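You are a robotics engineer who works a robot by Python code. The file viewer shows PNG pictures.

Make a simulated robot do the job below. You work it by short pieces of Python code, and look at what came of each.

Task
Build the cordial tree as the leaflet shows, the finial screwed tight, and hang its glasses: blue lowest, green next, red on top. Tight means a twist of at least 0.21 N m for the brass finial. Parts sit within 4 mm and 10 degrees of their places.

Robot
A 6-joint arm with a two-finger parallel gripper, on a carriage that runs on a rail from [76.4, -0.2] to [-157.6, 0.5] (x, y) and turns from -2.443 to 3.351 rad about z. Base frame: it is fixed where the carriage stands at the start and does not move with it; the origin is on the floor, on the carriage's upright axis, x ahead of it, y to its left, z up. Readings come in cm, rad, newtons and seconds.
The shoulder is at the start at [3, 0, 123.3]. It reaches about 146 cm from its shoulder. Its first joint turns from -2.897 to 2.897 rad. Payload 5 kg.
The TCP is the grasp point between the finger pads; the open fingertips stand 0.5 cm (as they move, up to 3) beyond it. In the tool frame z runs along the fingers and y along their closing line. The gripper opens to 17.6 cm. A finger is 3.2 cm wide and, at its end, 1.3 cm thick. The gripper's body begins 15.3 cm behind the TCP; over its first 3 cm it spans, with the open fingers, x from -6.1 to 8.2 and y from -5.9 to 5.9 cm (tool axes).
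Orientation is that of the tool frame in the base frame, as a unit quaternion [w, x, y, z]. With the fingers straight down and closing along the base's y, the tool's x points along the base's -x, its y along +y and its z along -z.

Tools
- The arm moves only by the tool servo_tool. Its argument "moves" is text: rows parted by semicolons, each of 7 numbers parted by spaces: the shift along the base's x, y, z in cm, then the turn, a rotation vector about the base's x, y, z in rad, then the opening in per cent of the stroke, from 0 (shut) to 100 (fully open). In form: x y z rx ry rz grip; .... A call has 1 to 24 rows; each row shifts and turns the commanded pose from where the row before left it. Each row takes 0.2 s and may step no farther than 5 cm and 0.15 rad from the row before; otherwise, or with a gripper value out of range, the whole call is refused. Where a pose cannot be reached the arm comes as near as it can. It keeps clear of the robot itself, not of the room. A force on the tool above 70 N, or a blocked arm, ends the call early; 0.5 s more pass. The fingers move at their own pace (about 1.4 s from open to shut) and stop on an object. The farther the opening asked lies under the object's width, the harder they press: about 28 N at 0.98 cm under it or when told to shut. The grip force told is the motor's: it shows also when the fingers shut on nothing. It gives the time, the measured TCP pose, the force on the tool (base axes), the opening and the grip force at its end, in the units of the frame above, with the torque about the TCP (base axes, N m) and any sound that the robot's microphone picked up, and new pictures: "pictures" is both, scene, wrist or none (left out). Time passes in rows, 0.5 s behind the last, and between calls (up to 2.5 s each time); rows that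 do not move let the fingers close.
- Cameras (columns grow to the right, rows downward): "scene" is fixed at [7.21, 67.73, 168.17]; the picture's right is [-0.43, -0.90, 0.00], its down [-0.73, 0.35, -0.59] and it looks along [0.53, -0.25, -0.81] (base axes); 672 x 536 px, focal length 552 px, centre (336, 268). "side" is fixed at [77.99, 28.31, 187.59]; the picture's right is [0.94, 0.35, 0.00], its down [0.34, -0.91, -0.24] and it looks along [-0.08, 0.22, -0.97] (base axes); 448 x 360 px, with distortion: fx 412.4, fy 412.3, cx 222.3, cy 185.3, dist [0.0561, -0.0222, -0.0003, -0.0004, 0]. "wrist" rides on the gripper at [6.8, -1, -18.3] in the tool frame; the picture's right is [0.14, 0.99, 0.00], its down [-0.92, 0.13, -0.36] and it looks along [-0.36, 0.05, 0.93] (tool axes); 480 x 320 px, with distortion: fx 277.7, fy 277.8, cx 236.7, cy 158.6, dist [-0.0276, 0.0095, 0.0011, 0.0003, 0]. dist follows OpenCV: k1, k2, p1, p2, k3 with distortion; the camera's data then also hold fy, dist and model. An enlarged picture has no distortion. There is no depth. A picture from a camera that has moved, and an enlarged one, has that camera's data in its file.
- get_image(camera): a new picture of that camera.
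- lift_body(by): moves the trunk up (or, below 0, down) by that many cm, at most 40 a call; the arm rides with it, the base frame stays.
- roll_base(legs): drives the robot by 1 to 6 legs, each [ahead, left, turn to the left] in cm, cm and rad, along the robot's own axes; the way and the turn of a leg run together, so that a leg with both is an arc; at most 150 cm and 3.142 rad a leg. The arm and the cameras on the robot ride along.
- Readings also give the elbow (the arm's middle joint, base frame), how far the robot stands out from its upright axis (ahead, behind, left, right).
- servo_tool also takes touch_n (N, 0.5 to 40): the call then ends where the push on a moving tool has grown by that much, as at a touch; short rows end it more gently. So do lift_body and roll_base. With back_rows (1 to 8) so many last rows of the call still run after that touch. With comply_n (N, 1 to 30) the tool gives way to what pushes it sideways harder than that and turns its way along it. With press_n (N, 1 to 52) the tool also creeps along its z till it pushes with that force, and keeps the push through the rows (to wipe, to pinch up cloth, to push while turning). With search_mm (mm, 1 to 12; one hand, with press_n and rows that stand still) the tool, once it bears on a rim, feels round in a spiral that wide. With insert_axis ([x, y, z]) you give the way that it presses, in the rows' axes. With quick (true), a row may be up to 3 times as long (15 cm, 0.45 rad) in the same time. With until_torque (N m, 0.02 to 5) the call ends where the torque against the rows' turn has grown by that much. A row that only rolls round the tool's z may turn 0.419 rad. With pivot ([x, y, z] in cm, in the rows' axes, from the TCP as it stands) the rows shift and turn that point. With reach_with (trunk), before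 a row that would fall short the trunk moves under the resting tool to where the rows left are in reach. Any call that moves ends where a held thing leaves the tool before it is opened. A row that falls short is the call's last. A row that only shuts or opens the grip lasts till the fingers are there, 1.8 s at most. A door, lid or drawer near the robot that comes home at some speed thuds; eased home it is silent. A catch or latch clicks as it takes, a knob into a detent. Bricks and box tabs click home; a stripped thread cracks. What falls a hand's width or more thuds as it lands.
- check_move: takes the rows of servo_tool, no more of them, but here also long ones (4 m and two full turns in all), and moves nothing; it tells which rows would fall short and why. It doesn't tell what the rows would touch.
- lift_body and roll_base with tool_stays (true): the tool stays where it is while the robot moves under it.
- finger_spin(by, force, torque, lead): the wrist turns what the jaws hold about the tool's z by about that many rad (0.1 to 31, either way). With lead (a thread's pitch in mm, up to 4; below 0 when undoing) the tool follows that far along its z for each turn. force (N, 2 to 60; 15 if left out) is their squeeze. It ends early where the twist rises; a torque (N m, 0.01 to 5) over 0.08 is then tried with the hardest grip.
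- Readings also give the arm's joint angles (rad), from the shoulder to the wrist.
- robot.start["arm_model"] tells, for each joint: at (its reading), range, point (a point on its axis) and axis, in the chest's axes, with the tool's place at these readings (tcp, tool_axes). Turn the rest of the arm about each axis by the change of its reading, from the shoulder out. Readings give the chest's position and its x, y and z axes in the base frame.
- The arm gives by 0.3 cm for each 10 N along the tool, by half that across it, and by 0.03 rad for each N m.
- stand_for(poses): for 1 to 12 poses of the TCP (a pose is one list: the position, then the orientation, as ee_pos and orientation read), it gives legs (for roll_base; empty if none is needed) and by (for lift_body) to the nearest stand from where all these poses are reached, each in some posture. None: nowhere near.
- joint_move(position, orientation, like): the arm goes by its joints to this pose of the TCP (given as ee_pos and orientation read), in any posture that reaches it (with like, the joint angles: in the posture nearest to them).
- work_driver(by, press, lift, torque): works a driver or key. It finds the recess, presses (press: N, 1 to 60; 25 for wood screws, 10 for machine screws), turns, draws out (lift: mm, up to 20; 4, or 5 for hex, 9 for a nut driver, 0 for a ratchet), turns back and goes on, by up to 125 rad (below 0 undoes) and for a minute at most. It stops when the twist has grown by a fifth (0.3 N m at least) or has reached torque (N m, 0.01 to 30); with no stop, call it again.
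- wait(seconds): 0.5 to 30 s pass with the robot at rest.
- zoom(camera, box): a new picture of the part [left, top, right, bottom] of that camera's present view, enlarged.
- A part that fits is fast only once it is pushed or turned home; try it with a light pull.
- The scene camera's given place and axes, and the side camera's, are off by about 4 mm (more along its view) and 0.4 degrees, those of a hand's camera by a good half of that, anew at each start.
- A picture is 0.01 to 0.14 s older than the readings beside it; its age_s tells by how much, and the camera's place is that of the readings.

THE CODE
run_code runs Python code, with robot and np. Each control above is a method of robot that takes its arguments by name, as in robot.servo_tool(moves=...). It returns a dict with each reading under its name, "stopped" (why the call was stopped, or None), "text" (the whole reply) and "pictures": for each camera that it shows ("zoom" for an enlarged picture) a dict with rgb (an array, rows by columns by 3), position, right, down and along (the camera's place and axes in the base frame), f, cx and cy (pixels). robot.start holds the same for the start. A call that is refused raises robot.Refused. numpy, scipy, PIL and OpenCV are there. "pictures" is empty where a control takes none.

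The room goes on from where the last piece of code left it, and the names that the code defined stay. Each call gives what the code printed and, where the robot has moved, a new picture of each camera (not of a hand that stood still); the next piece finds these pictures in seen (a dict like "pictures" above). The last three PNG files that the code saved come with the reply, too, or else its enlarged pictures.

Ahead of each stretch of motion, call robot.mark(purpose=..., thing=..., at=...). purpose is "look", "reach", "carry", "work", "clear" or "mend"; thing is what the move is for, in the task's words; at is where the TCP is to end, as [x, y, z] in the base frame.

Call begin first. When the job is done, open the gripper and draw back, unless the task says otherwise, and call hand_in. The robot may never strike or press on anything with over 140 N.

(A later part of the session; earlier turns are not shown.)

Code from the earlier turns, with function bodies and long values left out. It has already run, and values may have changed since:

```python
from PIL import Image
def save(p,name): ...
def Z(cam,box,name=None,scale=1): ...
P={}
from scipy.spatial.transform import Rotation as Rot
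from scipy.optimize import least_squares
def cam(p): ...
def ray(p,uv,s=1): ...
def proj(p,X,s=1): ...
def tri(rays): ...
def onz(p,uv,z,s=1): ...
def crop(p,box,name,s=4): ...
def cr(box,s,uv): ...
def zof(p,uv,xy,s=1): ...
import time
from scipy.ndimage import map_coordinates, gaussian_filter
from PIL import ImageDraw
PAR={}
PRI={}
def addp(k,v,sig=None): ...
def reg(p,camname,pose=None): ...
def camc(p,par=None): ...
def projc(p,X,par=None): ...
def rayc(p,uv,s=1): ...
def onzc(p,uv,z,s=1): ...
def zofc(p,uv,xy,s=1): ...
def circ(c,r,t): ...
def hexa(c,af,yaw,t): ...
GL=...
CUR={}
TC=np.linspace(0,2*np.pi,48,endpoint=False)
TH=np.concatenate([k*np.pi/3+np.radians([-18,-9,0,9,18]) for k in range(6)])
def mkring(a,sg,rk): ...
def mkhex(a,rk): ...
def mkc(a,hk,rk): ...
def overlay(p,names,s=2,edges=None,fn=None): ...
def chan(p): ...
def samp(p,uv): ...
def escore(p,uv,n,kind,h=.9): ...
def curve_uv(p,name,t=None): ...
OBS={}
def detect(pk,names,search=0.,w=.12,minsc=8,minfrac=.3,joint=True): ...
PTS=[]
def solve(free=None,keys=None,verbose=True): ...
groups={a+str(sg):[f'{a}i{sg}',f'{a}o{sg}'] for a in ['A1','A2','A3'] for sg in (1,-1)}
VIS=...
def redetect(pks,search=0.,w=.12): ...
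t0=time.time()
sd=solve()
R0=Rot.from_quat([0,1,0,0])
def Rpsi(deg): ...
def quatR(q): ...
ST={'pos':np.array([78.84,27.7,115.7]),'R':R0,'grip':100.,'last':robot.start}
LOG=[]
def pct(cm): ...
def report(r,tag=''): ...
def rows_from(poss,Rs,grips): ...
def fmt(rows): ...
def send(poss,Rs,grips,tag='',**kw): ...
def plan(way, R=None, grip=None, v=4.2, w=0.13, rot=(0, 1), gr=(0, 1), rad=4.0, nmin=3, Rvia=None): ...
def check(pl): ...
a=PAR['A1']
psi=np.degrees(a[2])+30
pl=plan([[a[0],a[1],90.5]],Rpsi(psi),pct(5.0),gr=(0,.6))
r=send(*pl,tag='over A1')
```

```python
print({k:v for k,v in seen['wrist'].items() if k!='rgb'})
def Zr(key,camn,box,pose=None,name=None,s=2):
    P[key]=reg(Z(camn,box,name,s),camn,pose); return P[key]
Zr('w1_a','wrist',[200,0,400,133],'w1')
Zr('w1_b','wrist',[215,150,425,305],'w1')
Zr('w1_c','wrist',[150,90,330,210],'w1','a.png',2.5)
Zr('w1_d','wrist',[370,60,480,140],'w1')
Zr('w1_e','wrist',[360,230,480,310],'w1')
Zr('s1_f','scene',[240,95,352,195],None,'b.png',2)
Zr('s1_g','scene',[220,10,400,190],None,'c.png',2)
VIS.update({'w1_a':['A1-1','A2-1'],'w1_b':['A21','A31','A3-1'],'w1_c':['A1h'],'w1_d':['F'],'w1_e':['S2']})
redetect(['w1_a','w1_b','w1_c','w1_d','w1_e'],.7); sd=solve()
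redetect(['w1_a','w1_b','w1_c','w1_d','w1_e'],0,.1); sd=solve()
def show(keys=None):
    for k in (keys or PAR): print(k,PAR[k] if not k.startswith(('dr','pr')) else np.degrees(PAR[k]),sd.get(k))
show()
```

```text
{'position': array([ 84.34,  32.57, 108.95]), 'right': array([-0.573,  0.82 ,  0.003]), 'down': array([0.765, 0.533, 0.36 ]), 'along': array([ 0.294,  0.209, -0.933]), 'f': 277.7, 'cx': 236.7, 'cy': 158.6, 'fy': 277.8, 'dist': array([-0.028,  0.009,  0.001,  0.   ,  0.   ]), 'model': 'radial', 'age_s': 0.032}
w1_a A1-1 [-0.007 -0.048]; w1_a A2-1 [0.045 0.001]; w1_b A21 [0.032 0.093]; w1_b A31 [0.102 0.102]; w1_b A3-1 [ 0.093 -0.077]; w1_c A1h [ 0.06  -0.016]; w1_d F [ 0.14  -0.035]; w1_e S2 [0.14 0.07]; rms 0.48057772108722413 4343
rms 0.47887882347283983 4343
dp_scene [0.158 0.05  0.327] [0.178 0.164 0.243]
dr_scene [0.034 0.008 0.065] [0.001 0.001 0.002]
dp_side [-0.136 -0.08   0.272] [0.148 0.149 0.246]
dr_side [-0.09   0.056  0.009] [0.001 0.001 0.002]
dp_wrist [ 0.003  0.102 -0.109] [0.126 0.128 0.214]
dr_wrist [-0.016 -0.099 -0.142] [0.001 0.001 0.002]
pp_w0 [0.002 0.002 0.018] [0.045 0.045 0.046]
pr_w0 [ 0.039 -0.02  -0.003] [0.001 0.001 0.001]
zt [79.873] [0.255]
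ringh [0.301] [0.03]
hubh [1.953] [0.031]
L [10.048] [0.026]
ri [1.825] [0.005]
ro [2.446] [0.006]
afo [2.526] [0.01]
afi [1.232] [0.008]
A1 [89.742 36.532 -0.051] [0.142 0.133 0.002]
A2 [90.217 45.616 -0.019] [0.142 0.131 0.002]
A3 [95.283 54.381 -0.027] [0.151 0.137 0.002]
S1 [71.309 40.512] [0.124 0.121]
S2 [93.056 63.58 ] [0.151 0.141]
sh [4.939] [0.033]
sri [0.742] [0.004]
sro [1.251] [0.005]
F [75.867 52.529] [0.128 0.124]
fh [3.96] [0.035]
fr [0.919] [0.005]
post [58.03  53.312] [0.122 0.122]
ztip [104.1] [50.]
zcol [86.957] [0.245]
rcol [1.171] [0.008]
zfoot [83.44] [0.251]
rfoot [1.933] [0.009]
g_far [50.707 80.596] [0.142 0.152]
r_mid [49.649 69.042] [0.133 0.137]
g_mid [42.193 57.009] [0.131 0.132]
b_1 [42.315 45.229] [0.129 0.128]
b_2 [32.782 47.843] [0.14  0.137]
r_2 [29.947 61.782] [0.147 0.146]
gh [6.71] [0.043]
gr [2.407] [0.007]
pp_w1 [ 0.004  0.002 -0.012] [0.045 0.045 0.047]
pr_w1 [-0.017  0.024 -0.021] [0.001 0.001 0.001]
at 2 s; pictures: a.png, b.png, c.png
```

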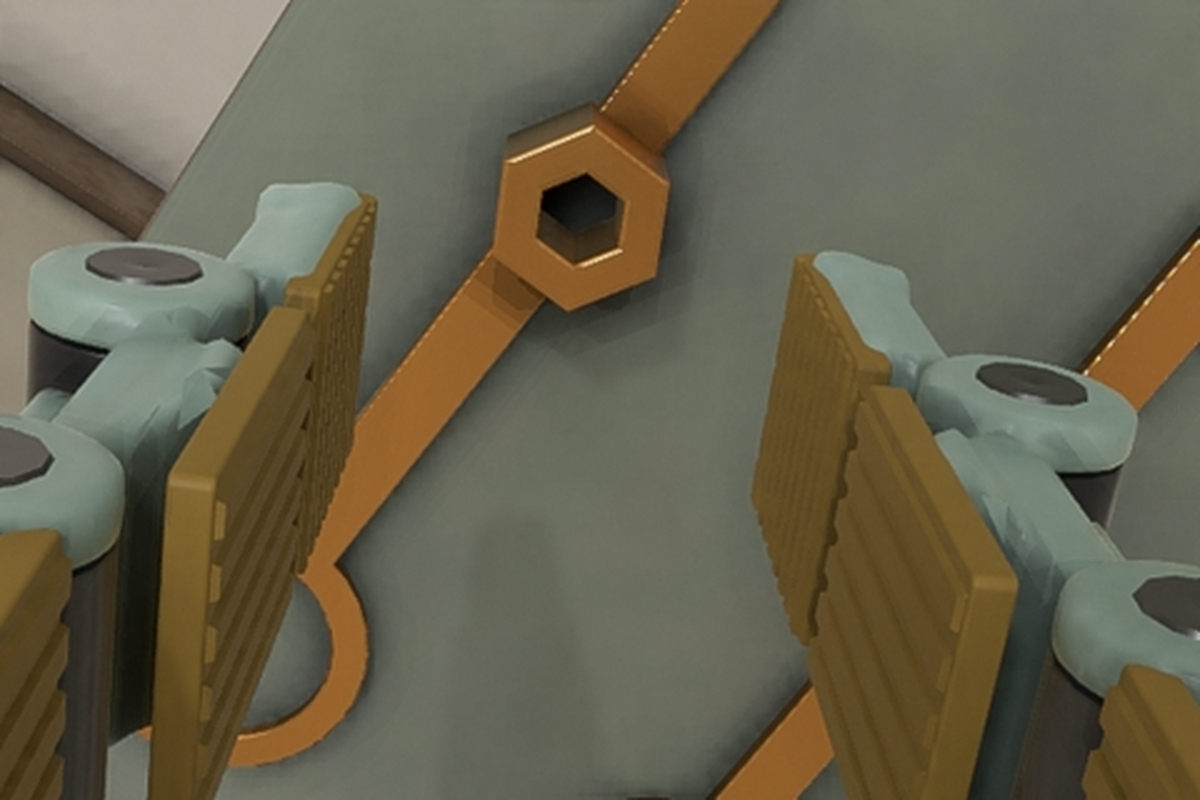

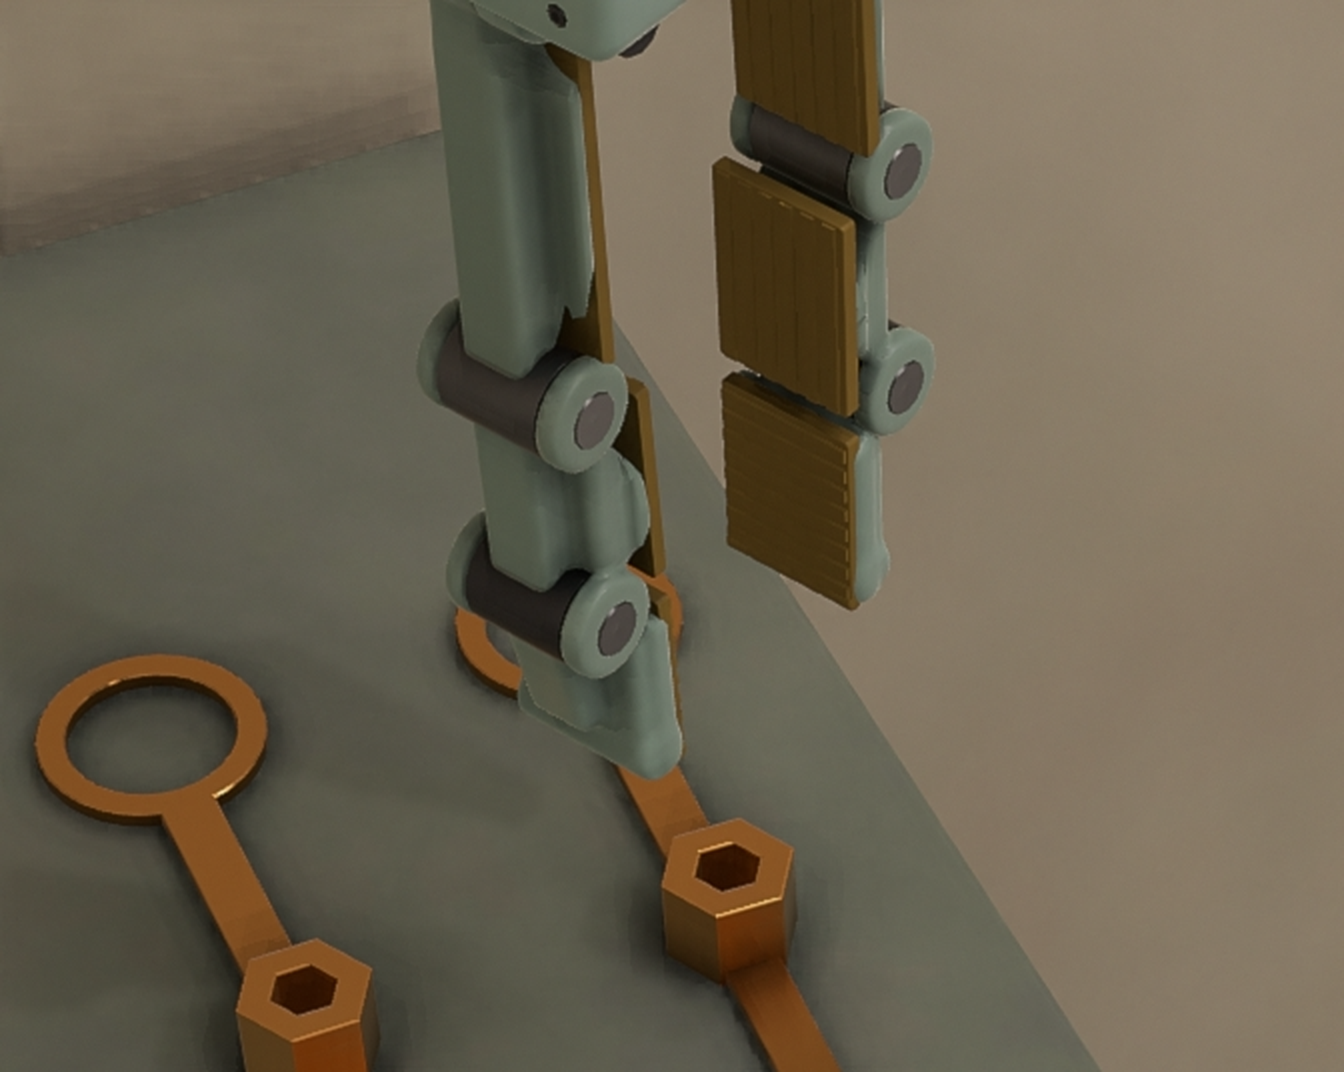

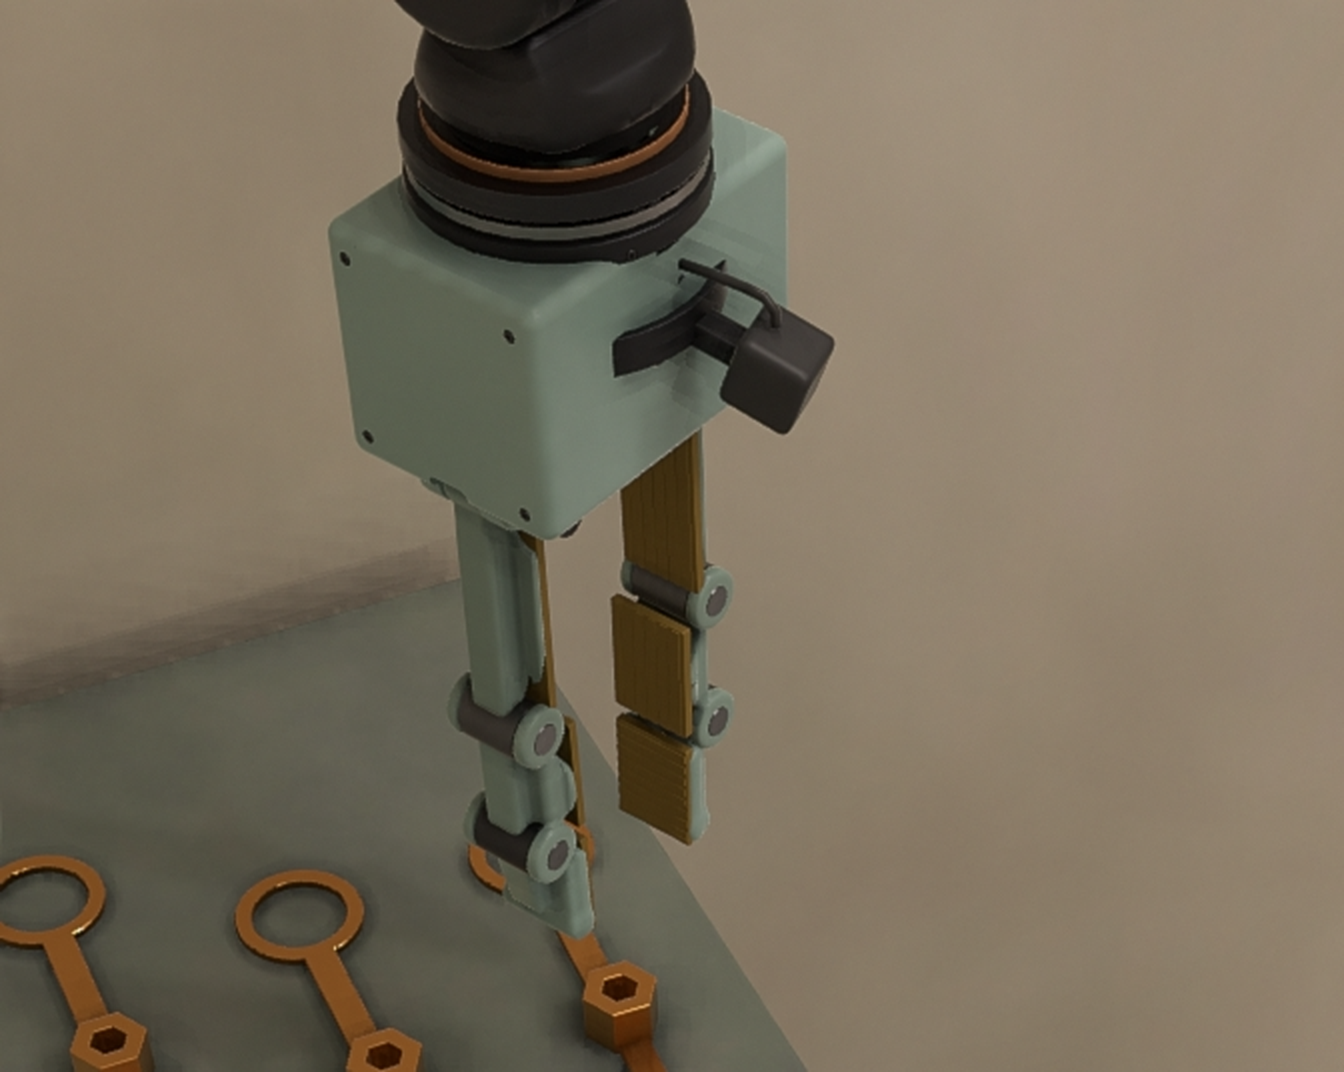

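```python
Rm=quatR(ST['last']['orientation']); tcp=np.array(ST['last']['ee_pos'])
X,e=tri([rayc(P['s1_f'],(858,610),2),rayc(P['w1_c'],(376,198),2.5)]); print(X,e,Rm.inv().apply(X-tcp))
X2=onzc(P['s1_f'],(728,546),X[2],2); print(X2,Rm.inv().apply(X2-tcp))
for uv in [(376,198),(355,430),(797,257),(752,497)]:
    Y=onzc(P['w1_c'],uv,X[2],2.5); print(uv,Y,Rm.inv().apply(Y-tcp))
print('pad top',zofc(P['s1_f'],(853,440),X[:2],2))
for k in ['wr_a','w1_a']:
    o,R=cam(P[k]); print(o,R)
o,R=cam(P['w1_a']); print(Rm.inv().apply(o-tcp)); print((Rm.inv().as_matrix()@R.T).T)
o,R=cam(P['wr_a']); print((R0.inv().as_matrix()@R.T).T)
```

```text
[89.716 33.502 87.627] [0.09, 0.09] [ 1.596 -2.528  2.915]
[92.485 35.016 87.627] [-1.557 -2.432  2.908]
(376, 198) [89.764 33.576 87.627] [ 1.52  -2.484  2.914]
(355, 430) [92.377 34.935 87.627] [-1.425 -2.455  2.909]
(797, 257) [87.498 38.104 87.627] [1.49  2.579 2.917]
(752, 497) [90.295 39.52  87.627] [-1.646  2.575  2.911]
pad top 91.9075954473534
[ 72.04  26.72 134.16] [[-0.138  0.99   0.001]
 [ 0.923  0.129  0.362]
 [ 0.359  0.051 -0.932]]
[ 84.34  32.57 108.95] [[-0.573  0.82   0.003]
 [ 0.765  0.533  0.36 ]
 [ 0.294  0.209 -0.933]]
[  6.853  -0.914 -18.397]
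[[ 0.139  0.99  -0.003]
 [-0.923  0.129 -0.362]
 [-0.358  0.053  0.932]]
[[ 0.138  0.99  -0.001]
 [-0.923  0.129 -0.362]
 [-0.359  0.051  0.932]]
at 2 s; pictures: none, as the robot has not moved
```

```python
def hold(g,n=1,tag='',**kw):
    return send([ST['pos']]*n,[ST['R']]*n,[g]*n,tag=tag,**kw)
tgt=ST['pos']+np.array([-.25,0.0,83.45-90.54])
pl=plan([tgt],grip=pct(4.2),v=2.2)
r=send(*pl,tag='at A1')
r=hold(0,tag='grip A1')
Zr('w2_c','wrist',[160,100,310,200],'w2','a.png',2.5)
Zr('s2_f','scene',[245,130,357,219],None,'b.png',2)
```

```text
at A1 t 4.0 pos [89.7, 36.52, 83.41] cmd [89.595 36.555 83.41 ] yaw/tilt [26.933 -0.053 -0.223] F [-0.1, 0.7, 0.2] T [0.02, 0.03, -0.03] gap 4.28 0.0 stop None
    joints allow a turn about the tool's z of: [2.967, -2.793]
grip A1 t 4.8 pos [89.68, 36.52, 83.43] cmd [89.595 36.555 83.41 ] yaw/tilt [26.933 -0.08  -0.334] F [-0.1, 0.2, -0.1] T [0.0, -0.08, 0.0] gap 2.53 27.4 stop None
    mean force: [-0.09, -0.17, 0.46] | joints allow a turn about the tool's z of: [2.967, -2.793]
at 5 s; pictures: scene, wrist, side, a.png, b.png
```

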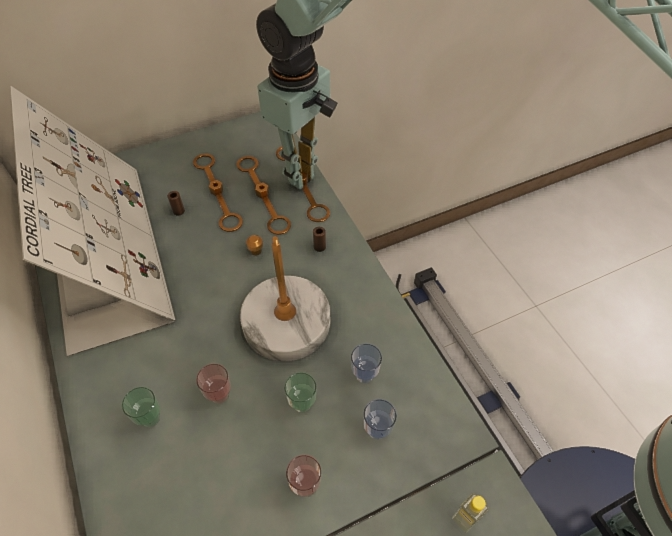

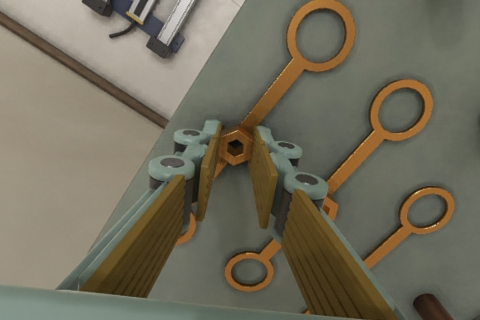

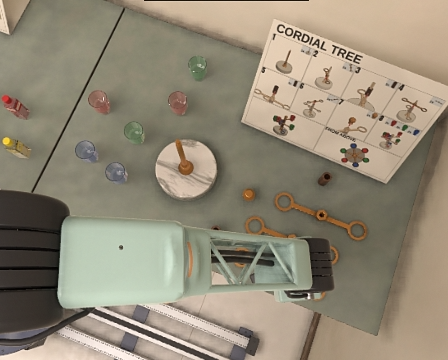

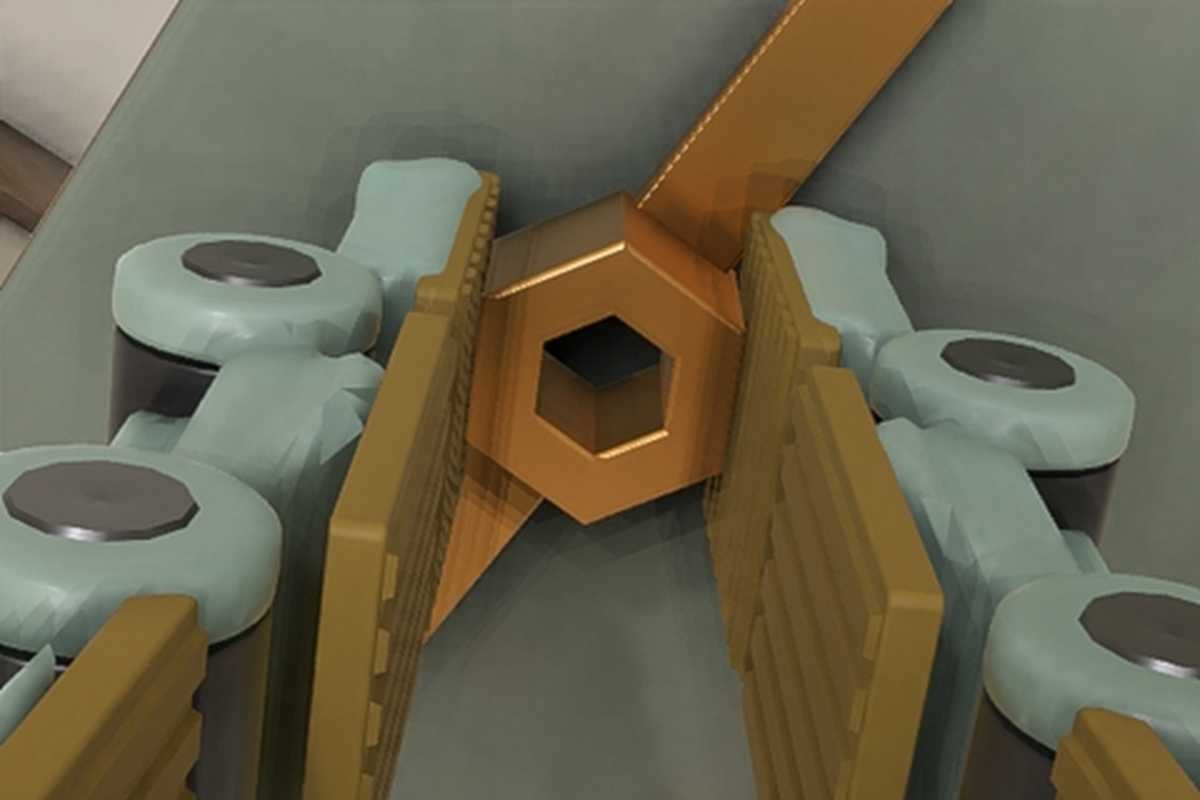

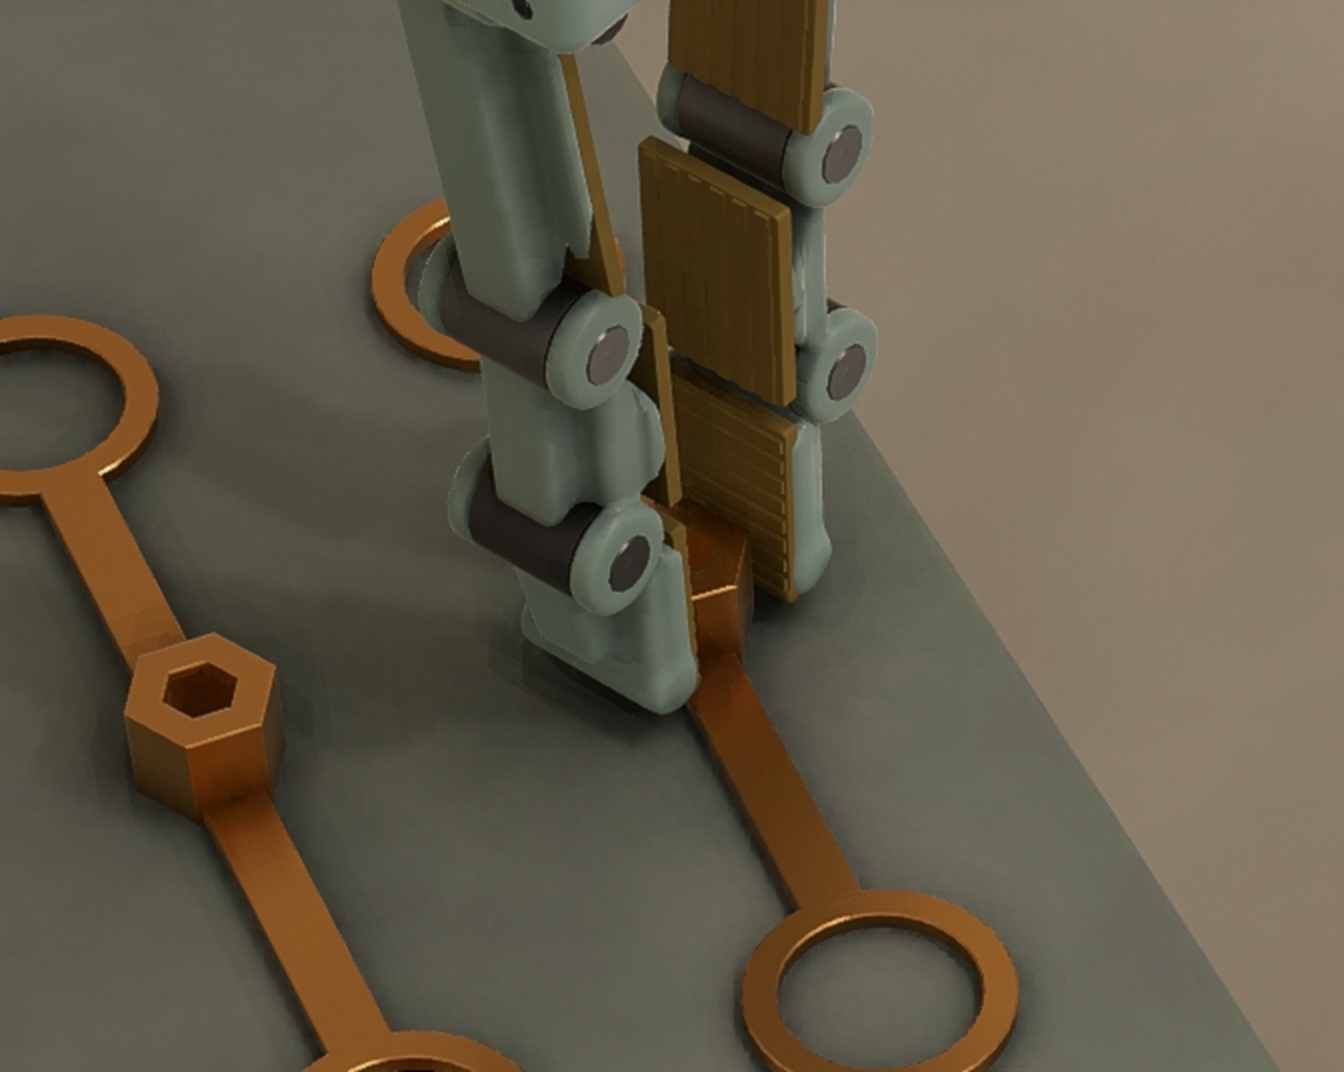

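```python
Zr('w2_a','wrist',[270,0,460,127],'w2'); Zr('w2_b','wrist',[330,130,480,250],'w2'); Zr('w2_d','wrist',[200,225,320,305],'w2')
VIS.update({'w2_a':['A2-1'],'w2_b':['A3-1','A2-1'],'w2_d':['A21']})
redetect(['w2_a','w2_b','w2_d'],.5); sd=solve(); redetect(['w2_a','w2_b','w2_d'],0,.1); sd=solve()
show(['zt','post','A1','A2','A3','zcol','dp_wrist','dr_wrist','pp_w2','pr_w2'])
GRASP1=dict(pos=ST['last']['ee_pos'],ori=ST['last']['orientation'])
px,py=PAR['post']
robot.mark(purpose='carry',thing='first arm',at=[px,py,90.5])
p0=ST['pos']
pl=plan([[p0[0],p0[1],92],[75,44.3,110.3],[px-.05,py,109.2]],Rpsi(-5.5),rot=(.15,.9),rad=[5,6])
check(pl)
r=send(*pl,tag='A1 over post')
Zr('w3_c','wrist',[180,90,300,170],'w3','a.png',2.5)
Zr('s3_f','scene',[220,180,332,269],None,'b.png',2)
```

```text
w2_a A2-1 [ 0.108 -0.052]; w2_b A3-1 [ 0.155 -0.052]; w2_b A2-1 None; w2_d A21 [0.156 0.03 ]; rms 0.4784849315386925 4607
rms 0.47872000164984413 4608
zt [79.926] [0.237]
post [57.977 53.308] [0.115 0.116]
A1 [89.672 36.553 -0.05 ] [0.13  0.127 0.002]
A2 [90.142 45.632 -0.018] [0.13  0.125 0.002]
A3 [95.2   54.391 -0.027] [0.136 0.13  0.002]
zcol [87.007] [0.23]
dp_wrist [ 0.004  0.074 -0.135] [0.12  0.125 0.213]
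dr_wrist [-0.028 -0.111 -0.159] [0.001 0.001 0.002]
pp_w2 [ 0.027 -0.038 -0.009] [0.039 0.037 0.04 ]
pr_w2 [-0.013  0.003 -0.077] [0.001 0.001 0.001]
16 every row is in reach
A1 over post t 8.5 pos [58.01, 53.31, 109.24] cmd [ 57.927  53.308 109.2  ] yaw/tilt [-5.387  0.005 -0.114] F [0.0, 0.4, -1.9] T [-0.04, 0.02, -0.01] gap 2.53 26.9 stop None
    joints allow a turn about the tool's z of: [2.094, -3.84]
at 8 s; pictures: scene, wrist, side, a.png, b.png
```

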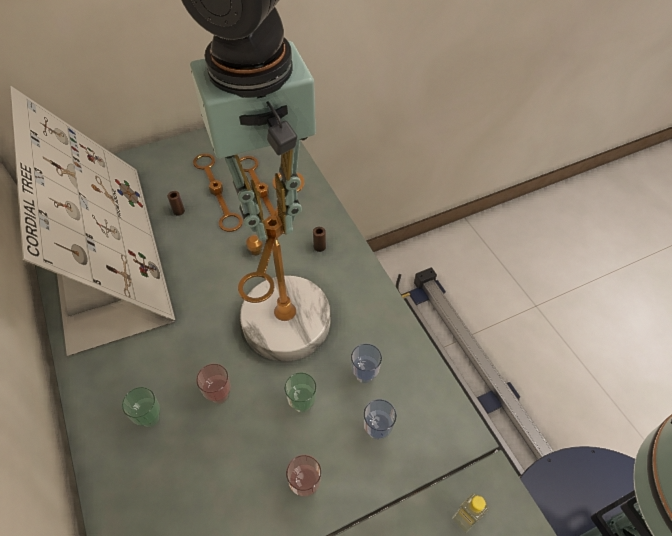

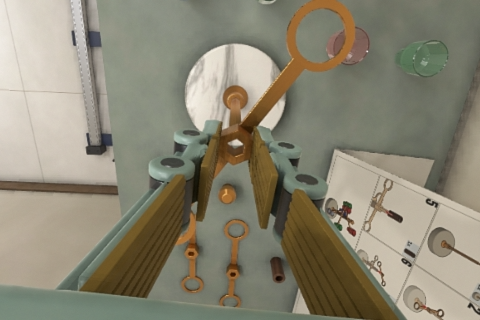

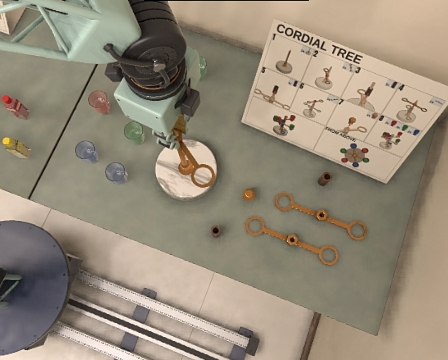

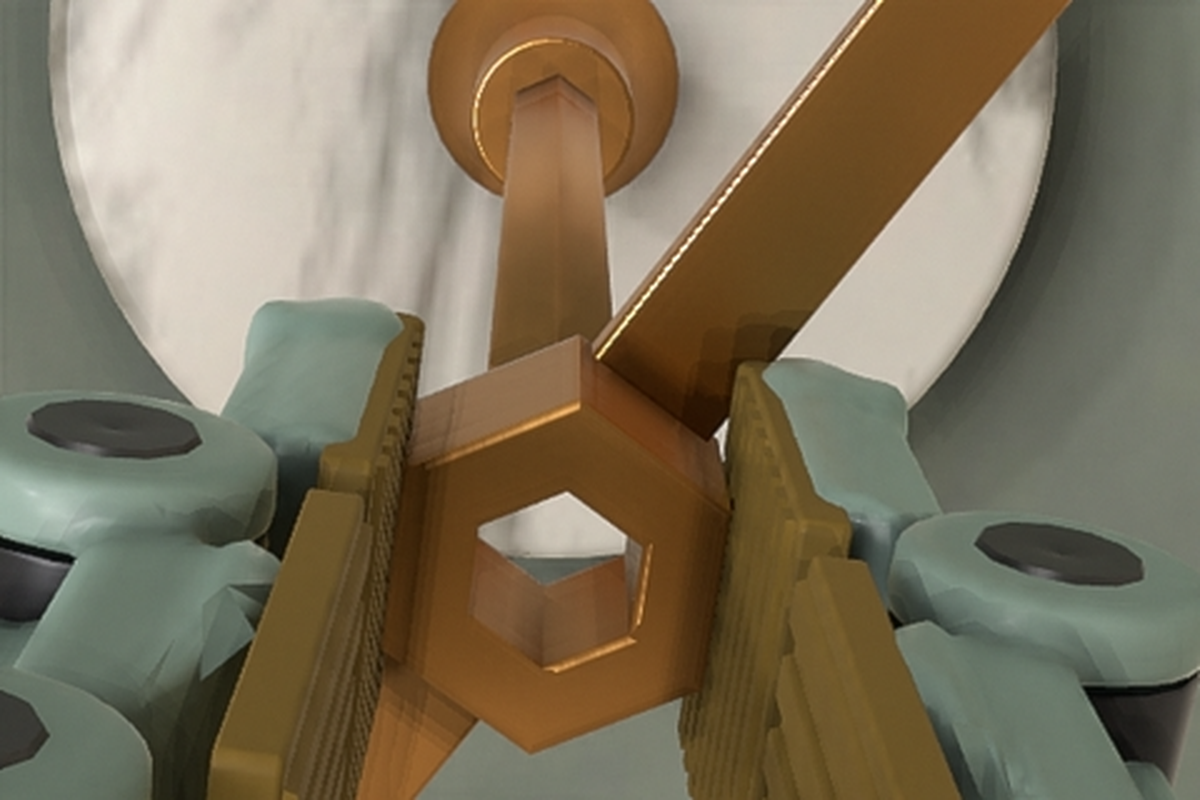

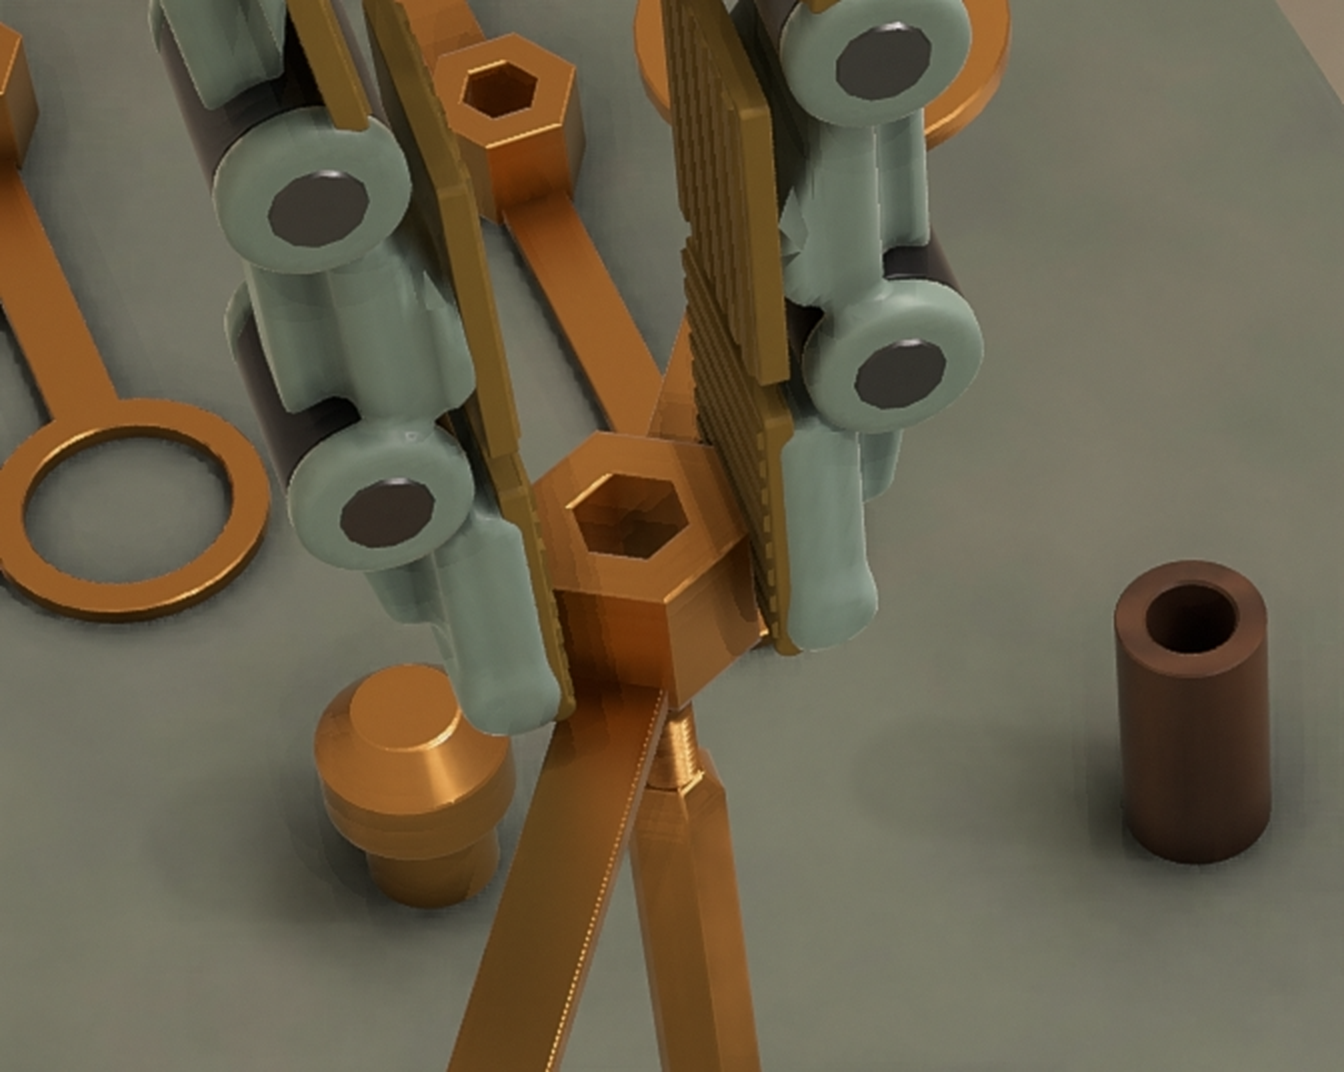

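```python
Zr('w3_p','wrist',[190,70,270,123.3],'w3'); Zr('w3_r','wrist',[265,0,385,80],'w3'); Zr('w3_b','wrist',[170,175,300,285],'w3')
Zr('w3_g','wrist',[320,10,460,103],'w3')
Zr('s3_r','scene',[210,240,322,329]); Zr('d3_r','side',[160,135,234.6,194.6])
PTS.append(('sc_post6',lambda q:np.r_[q['post'],q['ztip']],np.array(cr((250,10),6,(260,154))),.7))
PTS.append(('si_post6',lambda q:np.r_[q['post'],q['ztip']],np.array(cr((160,20),5,(141,211))),.7))
def heldarm(name,c,yaw):
    addp(name,[c[0],c[1],c[2],yaw]); addp(name+'t',[0,0],.02)
    def T(q,X):
        h=q[name]; return Rot.from_rotvec([*q[name+'t'],0]).apply(Rot.from_euler('z',h[3]).apply(X))+h[:3]
    for sg in (1,-1):
        for io,rk,kind in (('i','ri','in'),('o','ro','out')):
            CUR[f'{name}{io}{sg}']=((lambda sg,rk: lambda q,t: T(q,circ([sg*q['L'][0],0,q['ringh'][0]],q[rk][0],t)))(sg,rk),TC,kind)
        groups[name+str(sg)]=[f'{name}i{sg}',f'{name}o{sg}']
    CUR[name+'ho']=(lambda q,t:T(q,hexa([0,0,q['hubh'][0]],q['afo'][0],0,t)),TH,'any')
    CUR[name+'hi']=(lambda q,t:T(q,hexa([0,0,q['hubh'][0]],q['afi'][0],0,t)),TH,'any')
    groups[name+'h']=[name+'ho',name+'hi']
heldarm('H1',[58.0,53.3,109.24-3.5],np.radians(-35.4))
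addp('pyaw',np.radians(24.5)); addp('paf',1.2)
VIS.update({'w3_p':['P'],'w3_b':['F','A3-1','A2h','A3h','S2'],'w3_g':['g_far']})
redetect(['w3_p','w3_b','w3_g'],.6); sd=solve(); redetect(['w3_p','w3_b','w3_g'],0,.1)
VIS.update({'w3_c':['H1h'],'w3_r':['H1-1'],'s3_f':['H1h'],'s3_r':['H1-1'],'d3_r':['H11']})
L=['w3_c','w3_r','s3_f','s3_r','d3_r']
redetect(L,.5,.08); sd=solve(); redetect(L,0,.06); sd=solve()
show(['zt','post','ztip','zcol','H1','H1t','dp_wrist','dr_wrist','pp_w3','pr_w3'])
print(np.degrees(PAR['H1'][3]),np.degrees(PAR['H1t']))
def posthex(): return hexa([*PAR['post'],PAR['zcol'][0]],1.2,PAR['pyaw'][0],np.linspace(0,2*np.pi,36,endpoint=False))
overlay(P['w3_p'],['Pcol','Pfoot',posthex()],2.5,fn='a.png'); overlay(P['w3_c'],groups['H1h'],2.5,fn='b.png'); overlay(P['s3_f'],groups['H1h'],2,fn='c.png')
```

```text
w3_p P [-0.18  0.18]; w3_b F [-0.168  0.08 ]; w3_b A3-1 [-0.178  0.103]; w3_b A2h [-0.177  0.104]; w3_b A3h [-0.163  0.056]; w3_b S2 [-0.257  0.018]; w3_g g_far [-0.393  0.229]; rms 0.49374725419328014 5102
w3_c H1h [-0.025  0.025]; w3_r H1-1 [ 0.    -0.075]; s3_f H1h [ 0.075 -0.1  ]; s3_r H1-1 [ 0.1   -0.075]; d3_r H11 [-0.026 -0.026]; rms 0.5154687843066654 5443
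rms 0.5076391136528331 5438
zt [80.112] [0.219]
post [58.028 53.205] [0.099 0.1  ]
ztip [104.394] [0.21]
zcol [87.152] [0.215]
H1 [ 57.991  53.267 105.897  -0.614] [0.098 0.099 0.21  0.002]
H1t [ 0.007 -0.005] [0.004 0.004]
dp_wrist [-0.019  0.015 -0.274] [0.103 0.114 0.202]
dr_wrist [-0.031 -0.103 -0.257] [0.001 0.001 0.002]
pp_w3 [-0.046  0.003  0.064] [0.044 0.044 0.034]
pr_w3 [ 0.103  0.003 -0.001] [0.001 0.001 0.001]
-35.188104307346116 [ 0.414 -0.315]
at 8 s; pictures: a.png, b.png, c.png
```

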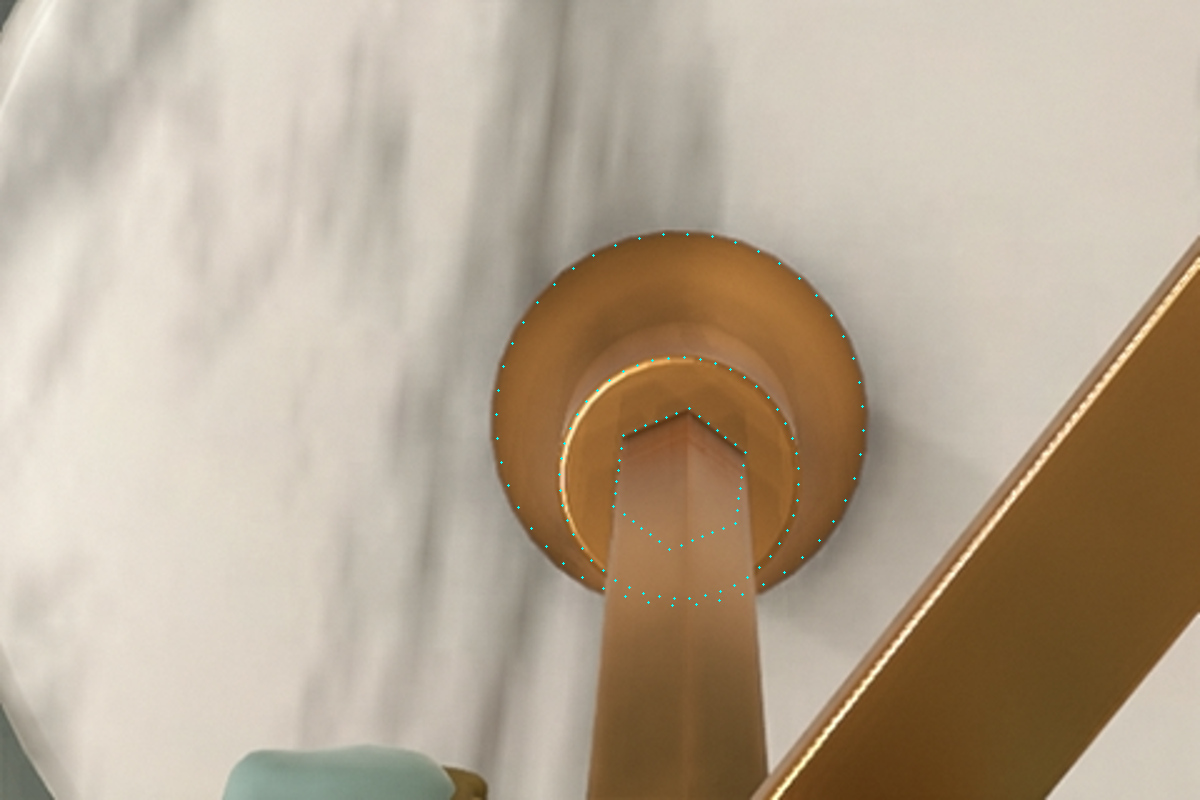

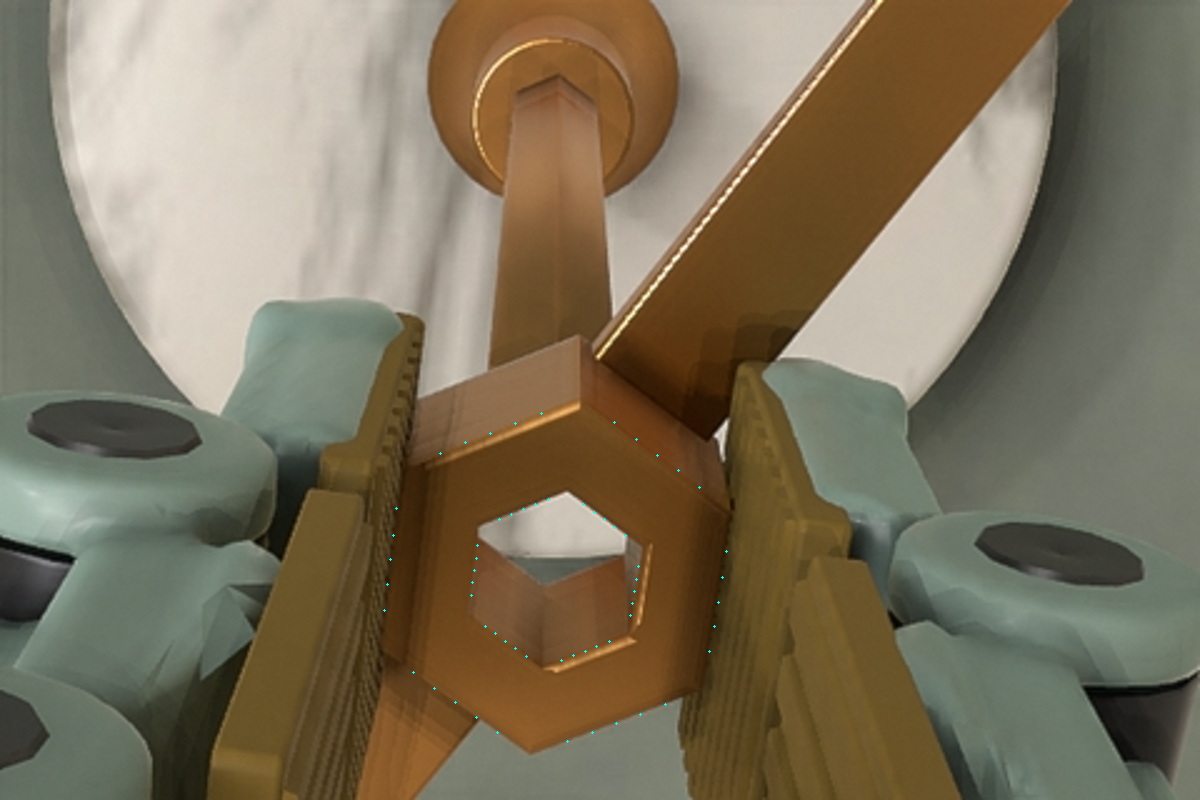

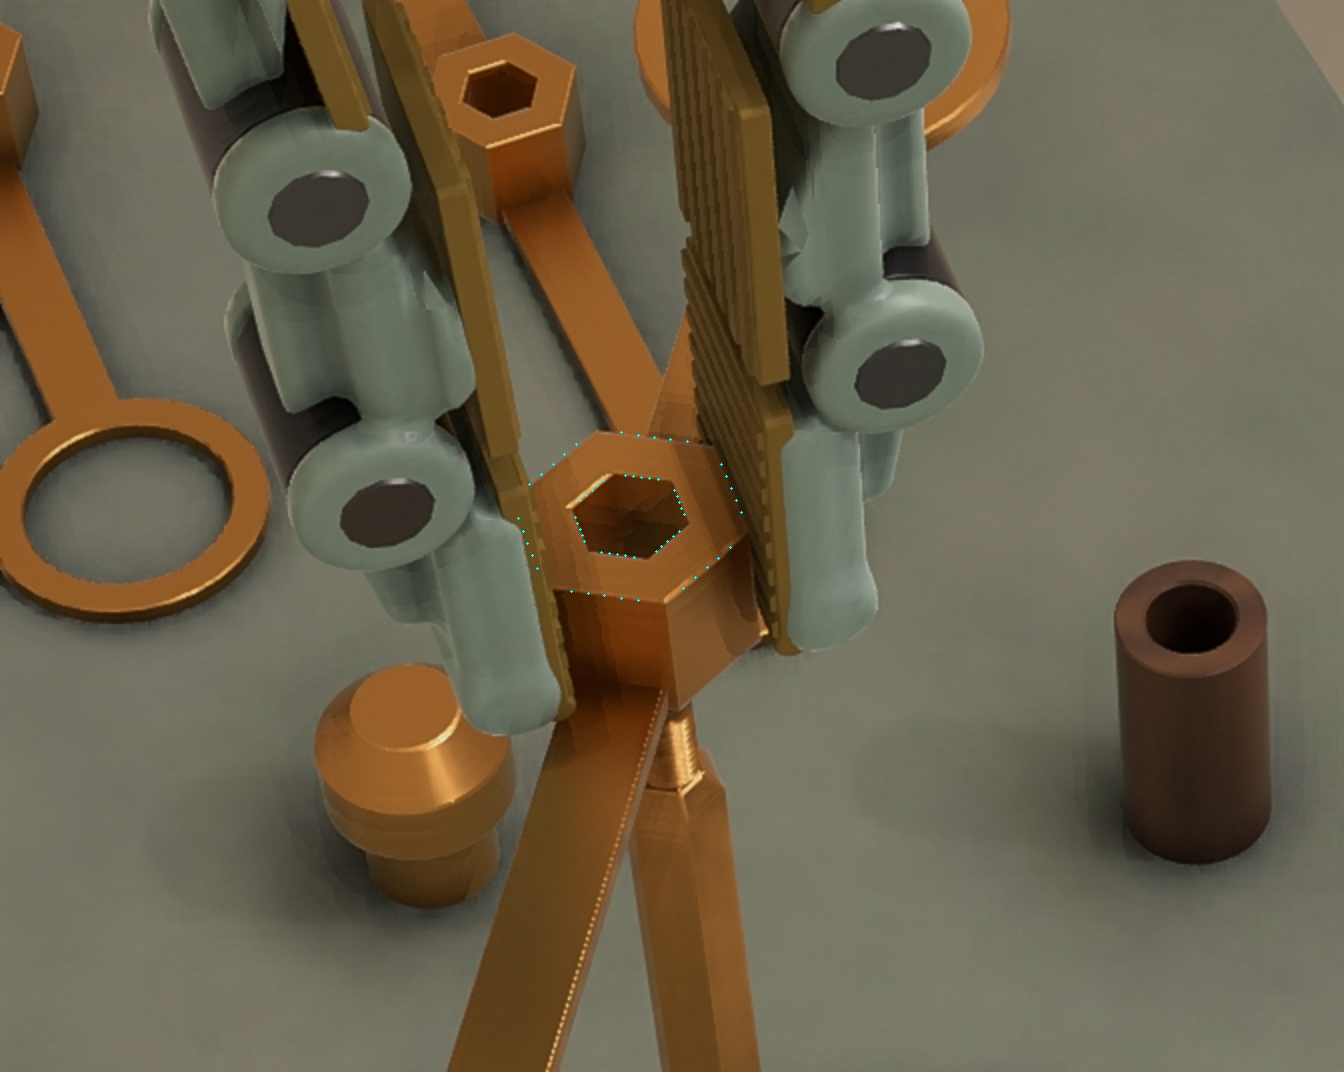

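```python
def line(pts_steps):
    poss=[];p=ST['pos']
    for q,n in pts_steps:
        q=np.array(q,float)
        for i in range(1,n+1): poss.append(p+(q-p)*i/n)
        p=q
    return poss,[ST['R']]*len(poss),[ST['grip']]*len(poss)
x,y,z=ST['pos']+[.04,-.06,0]
POSTCMD=np.array([x,y])
pl=line([([x,y,108.2],2),([x,y,105.0],9),([x,y,91.2],7),([x,y,90.0],6)])
r=send(*pl,tag='A1 down',touch_n=8)
Zr('s4_f','scene',[225,245,337,334],None,'b.png',2)
```

```text
A1 down t 17.8 pos [58.13, 53.21, 90.42] cmd [58.13 53.21 90.42] yaw/tilt [-5.387  0.114  0.005] F [-1.2, 0.1, -0.2] T [-0.04, -0.03, -0.02] gap 2.53 28.0 stop stopped in row 24: the force on the tool changed by as much as was asked; the commanded pose now lies on the row's line, as far along as the tool got
    joints allow a turn about the tool's z of: [2.094, -3.84] | stopped in row 24: the force on the tool changed by as much as was asked; the commanded pose now lies on the row's line, as far along as the tool got
at 18 s; pictures: scene, wrist, side, b.png
```

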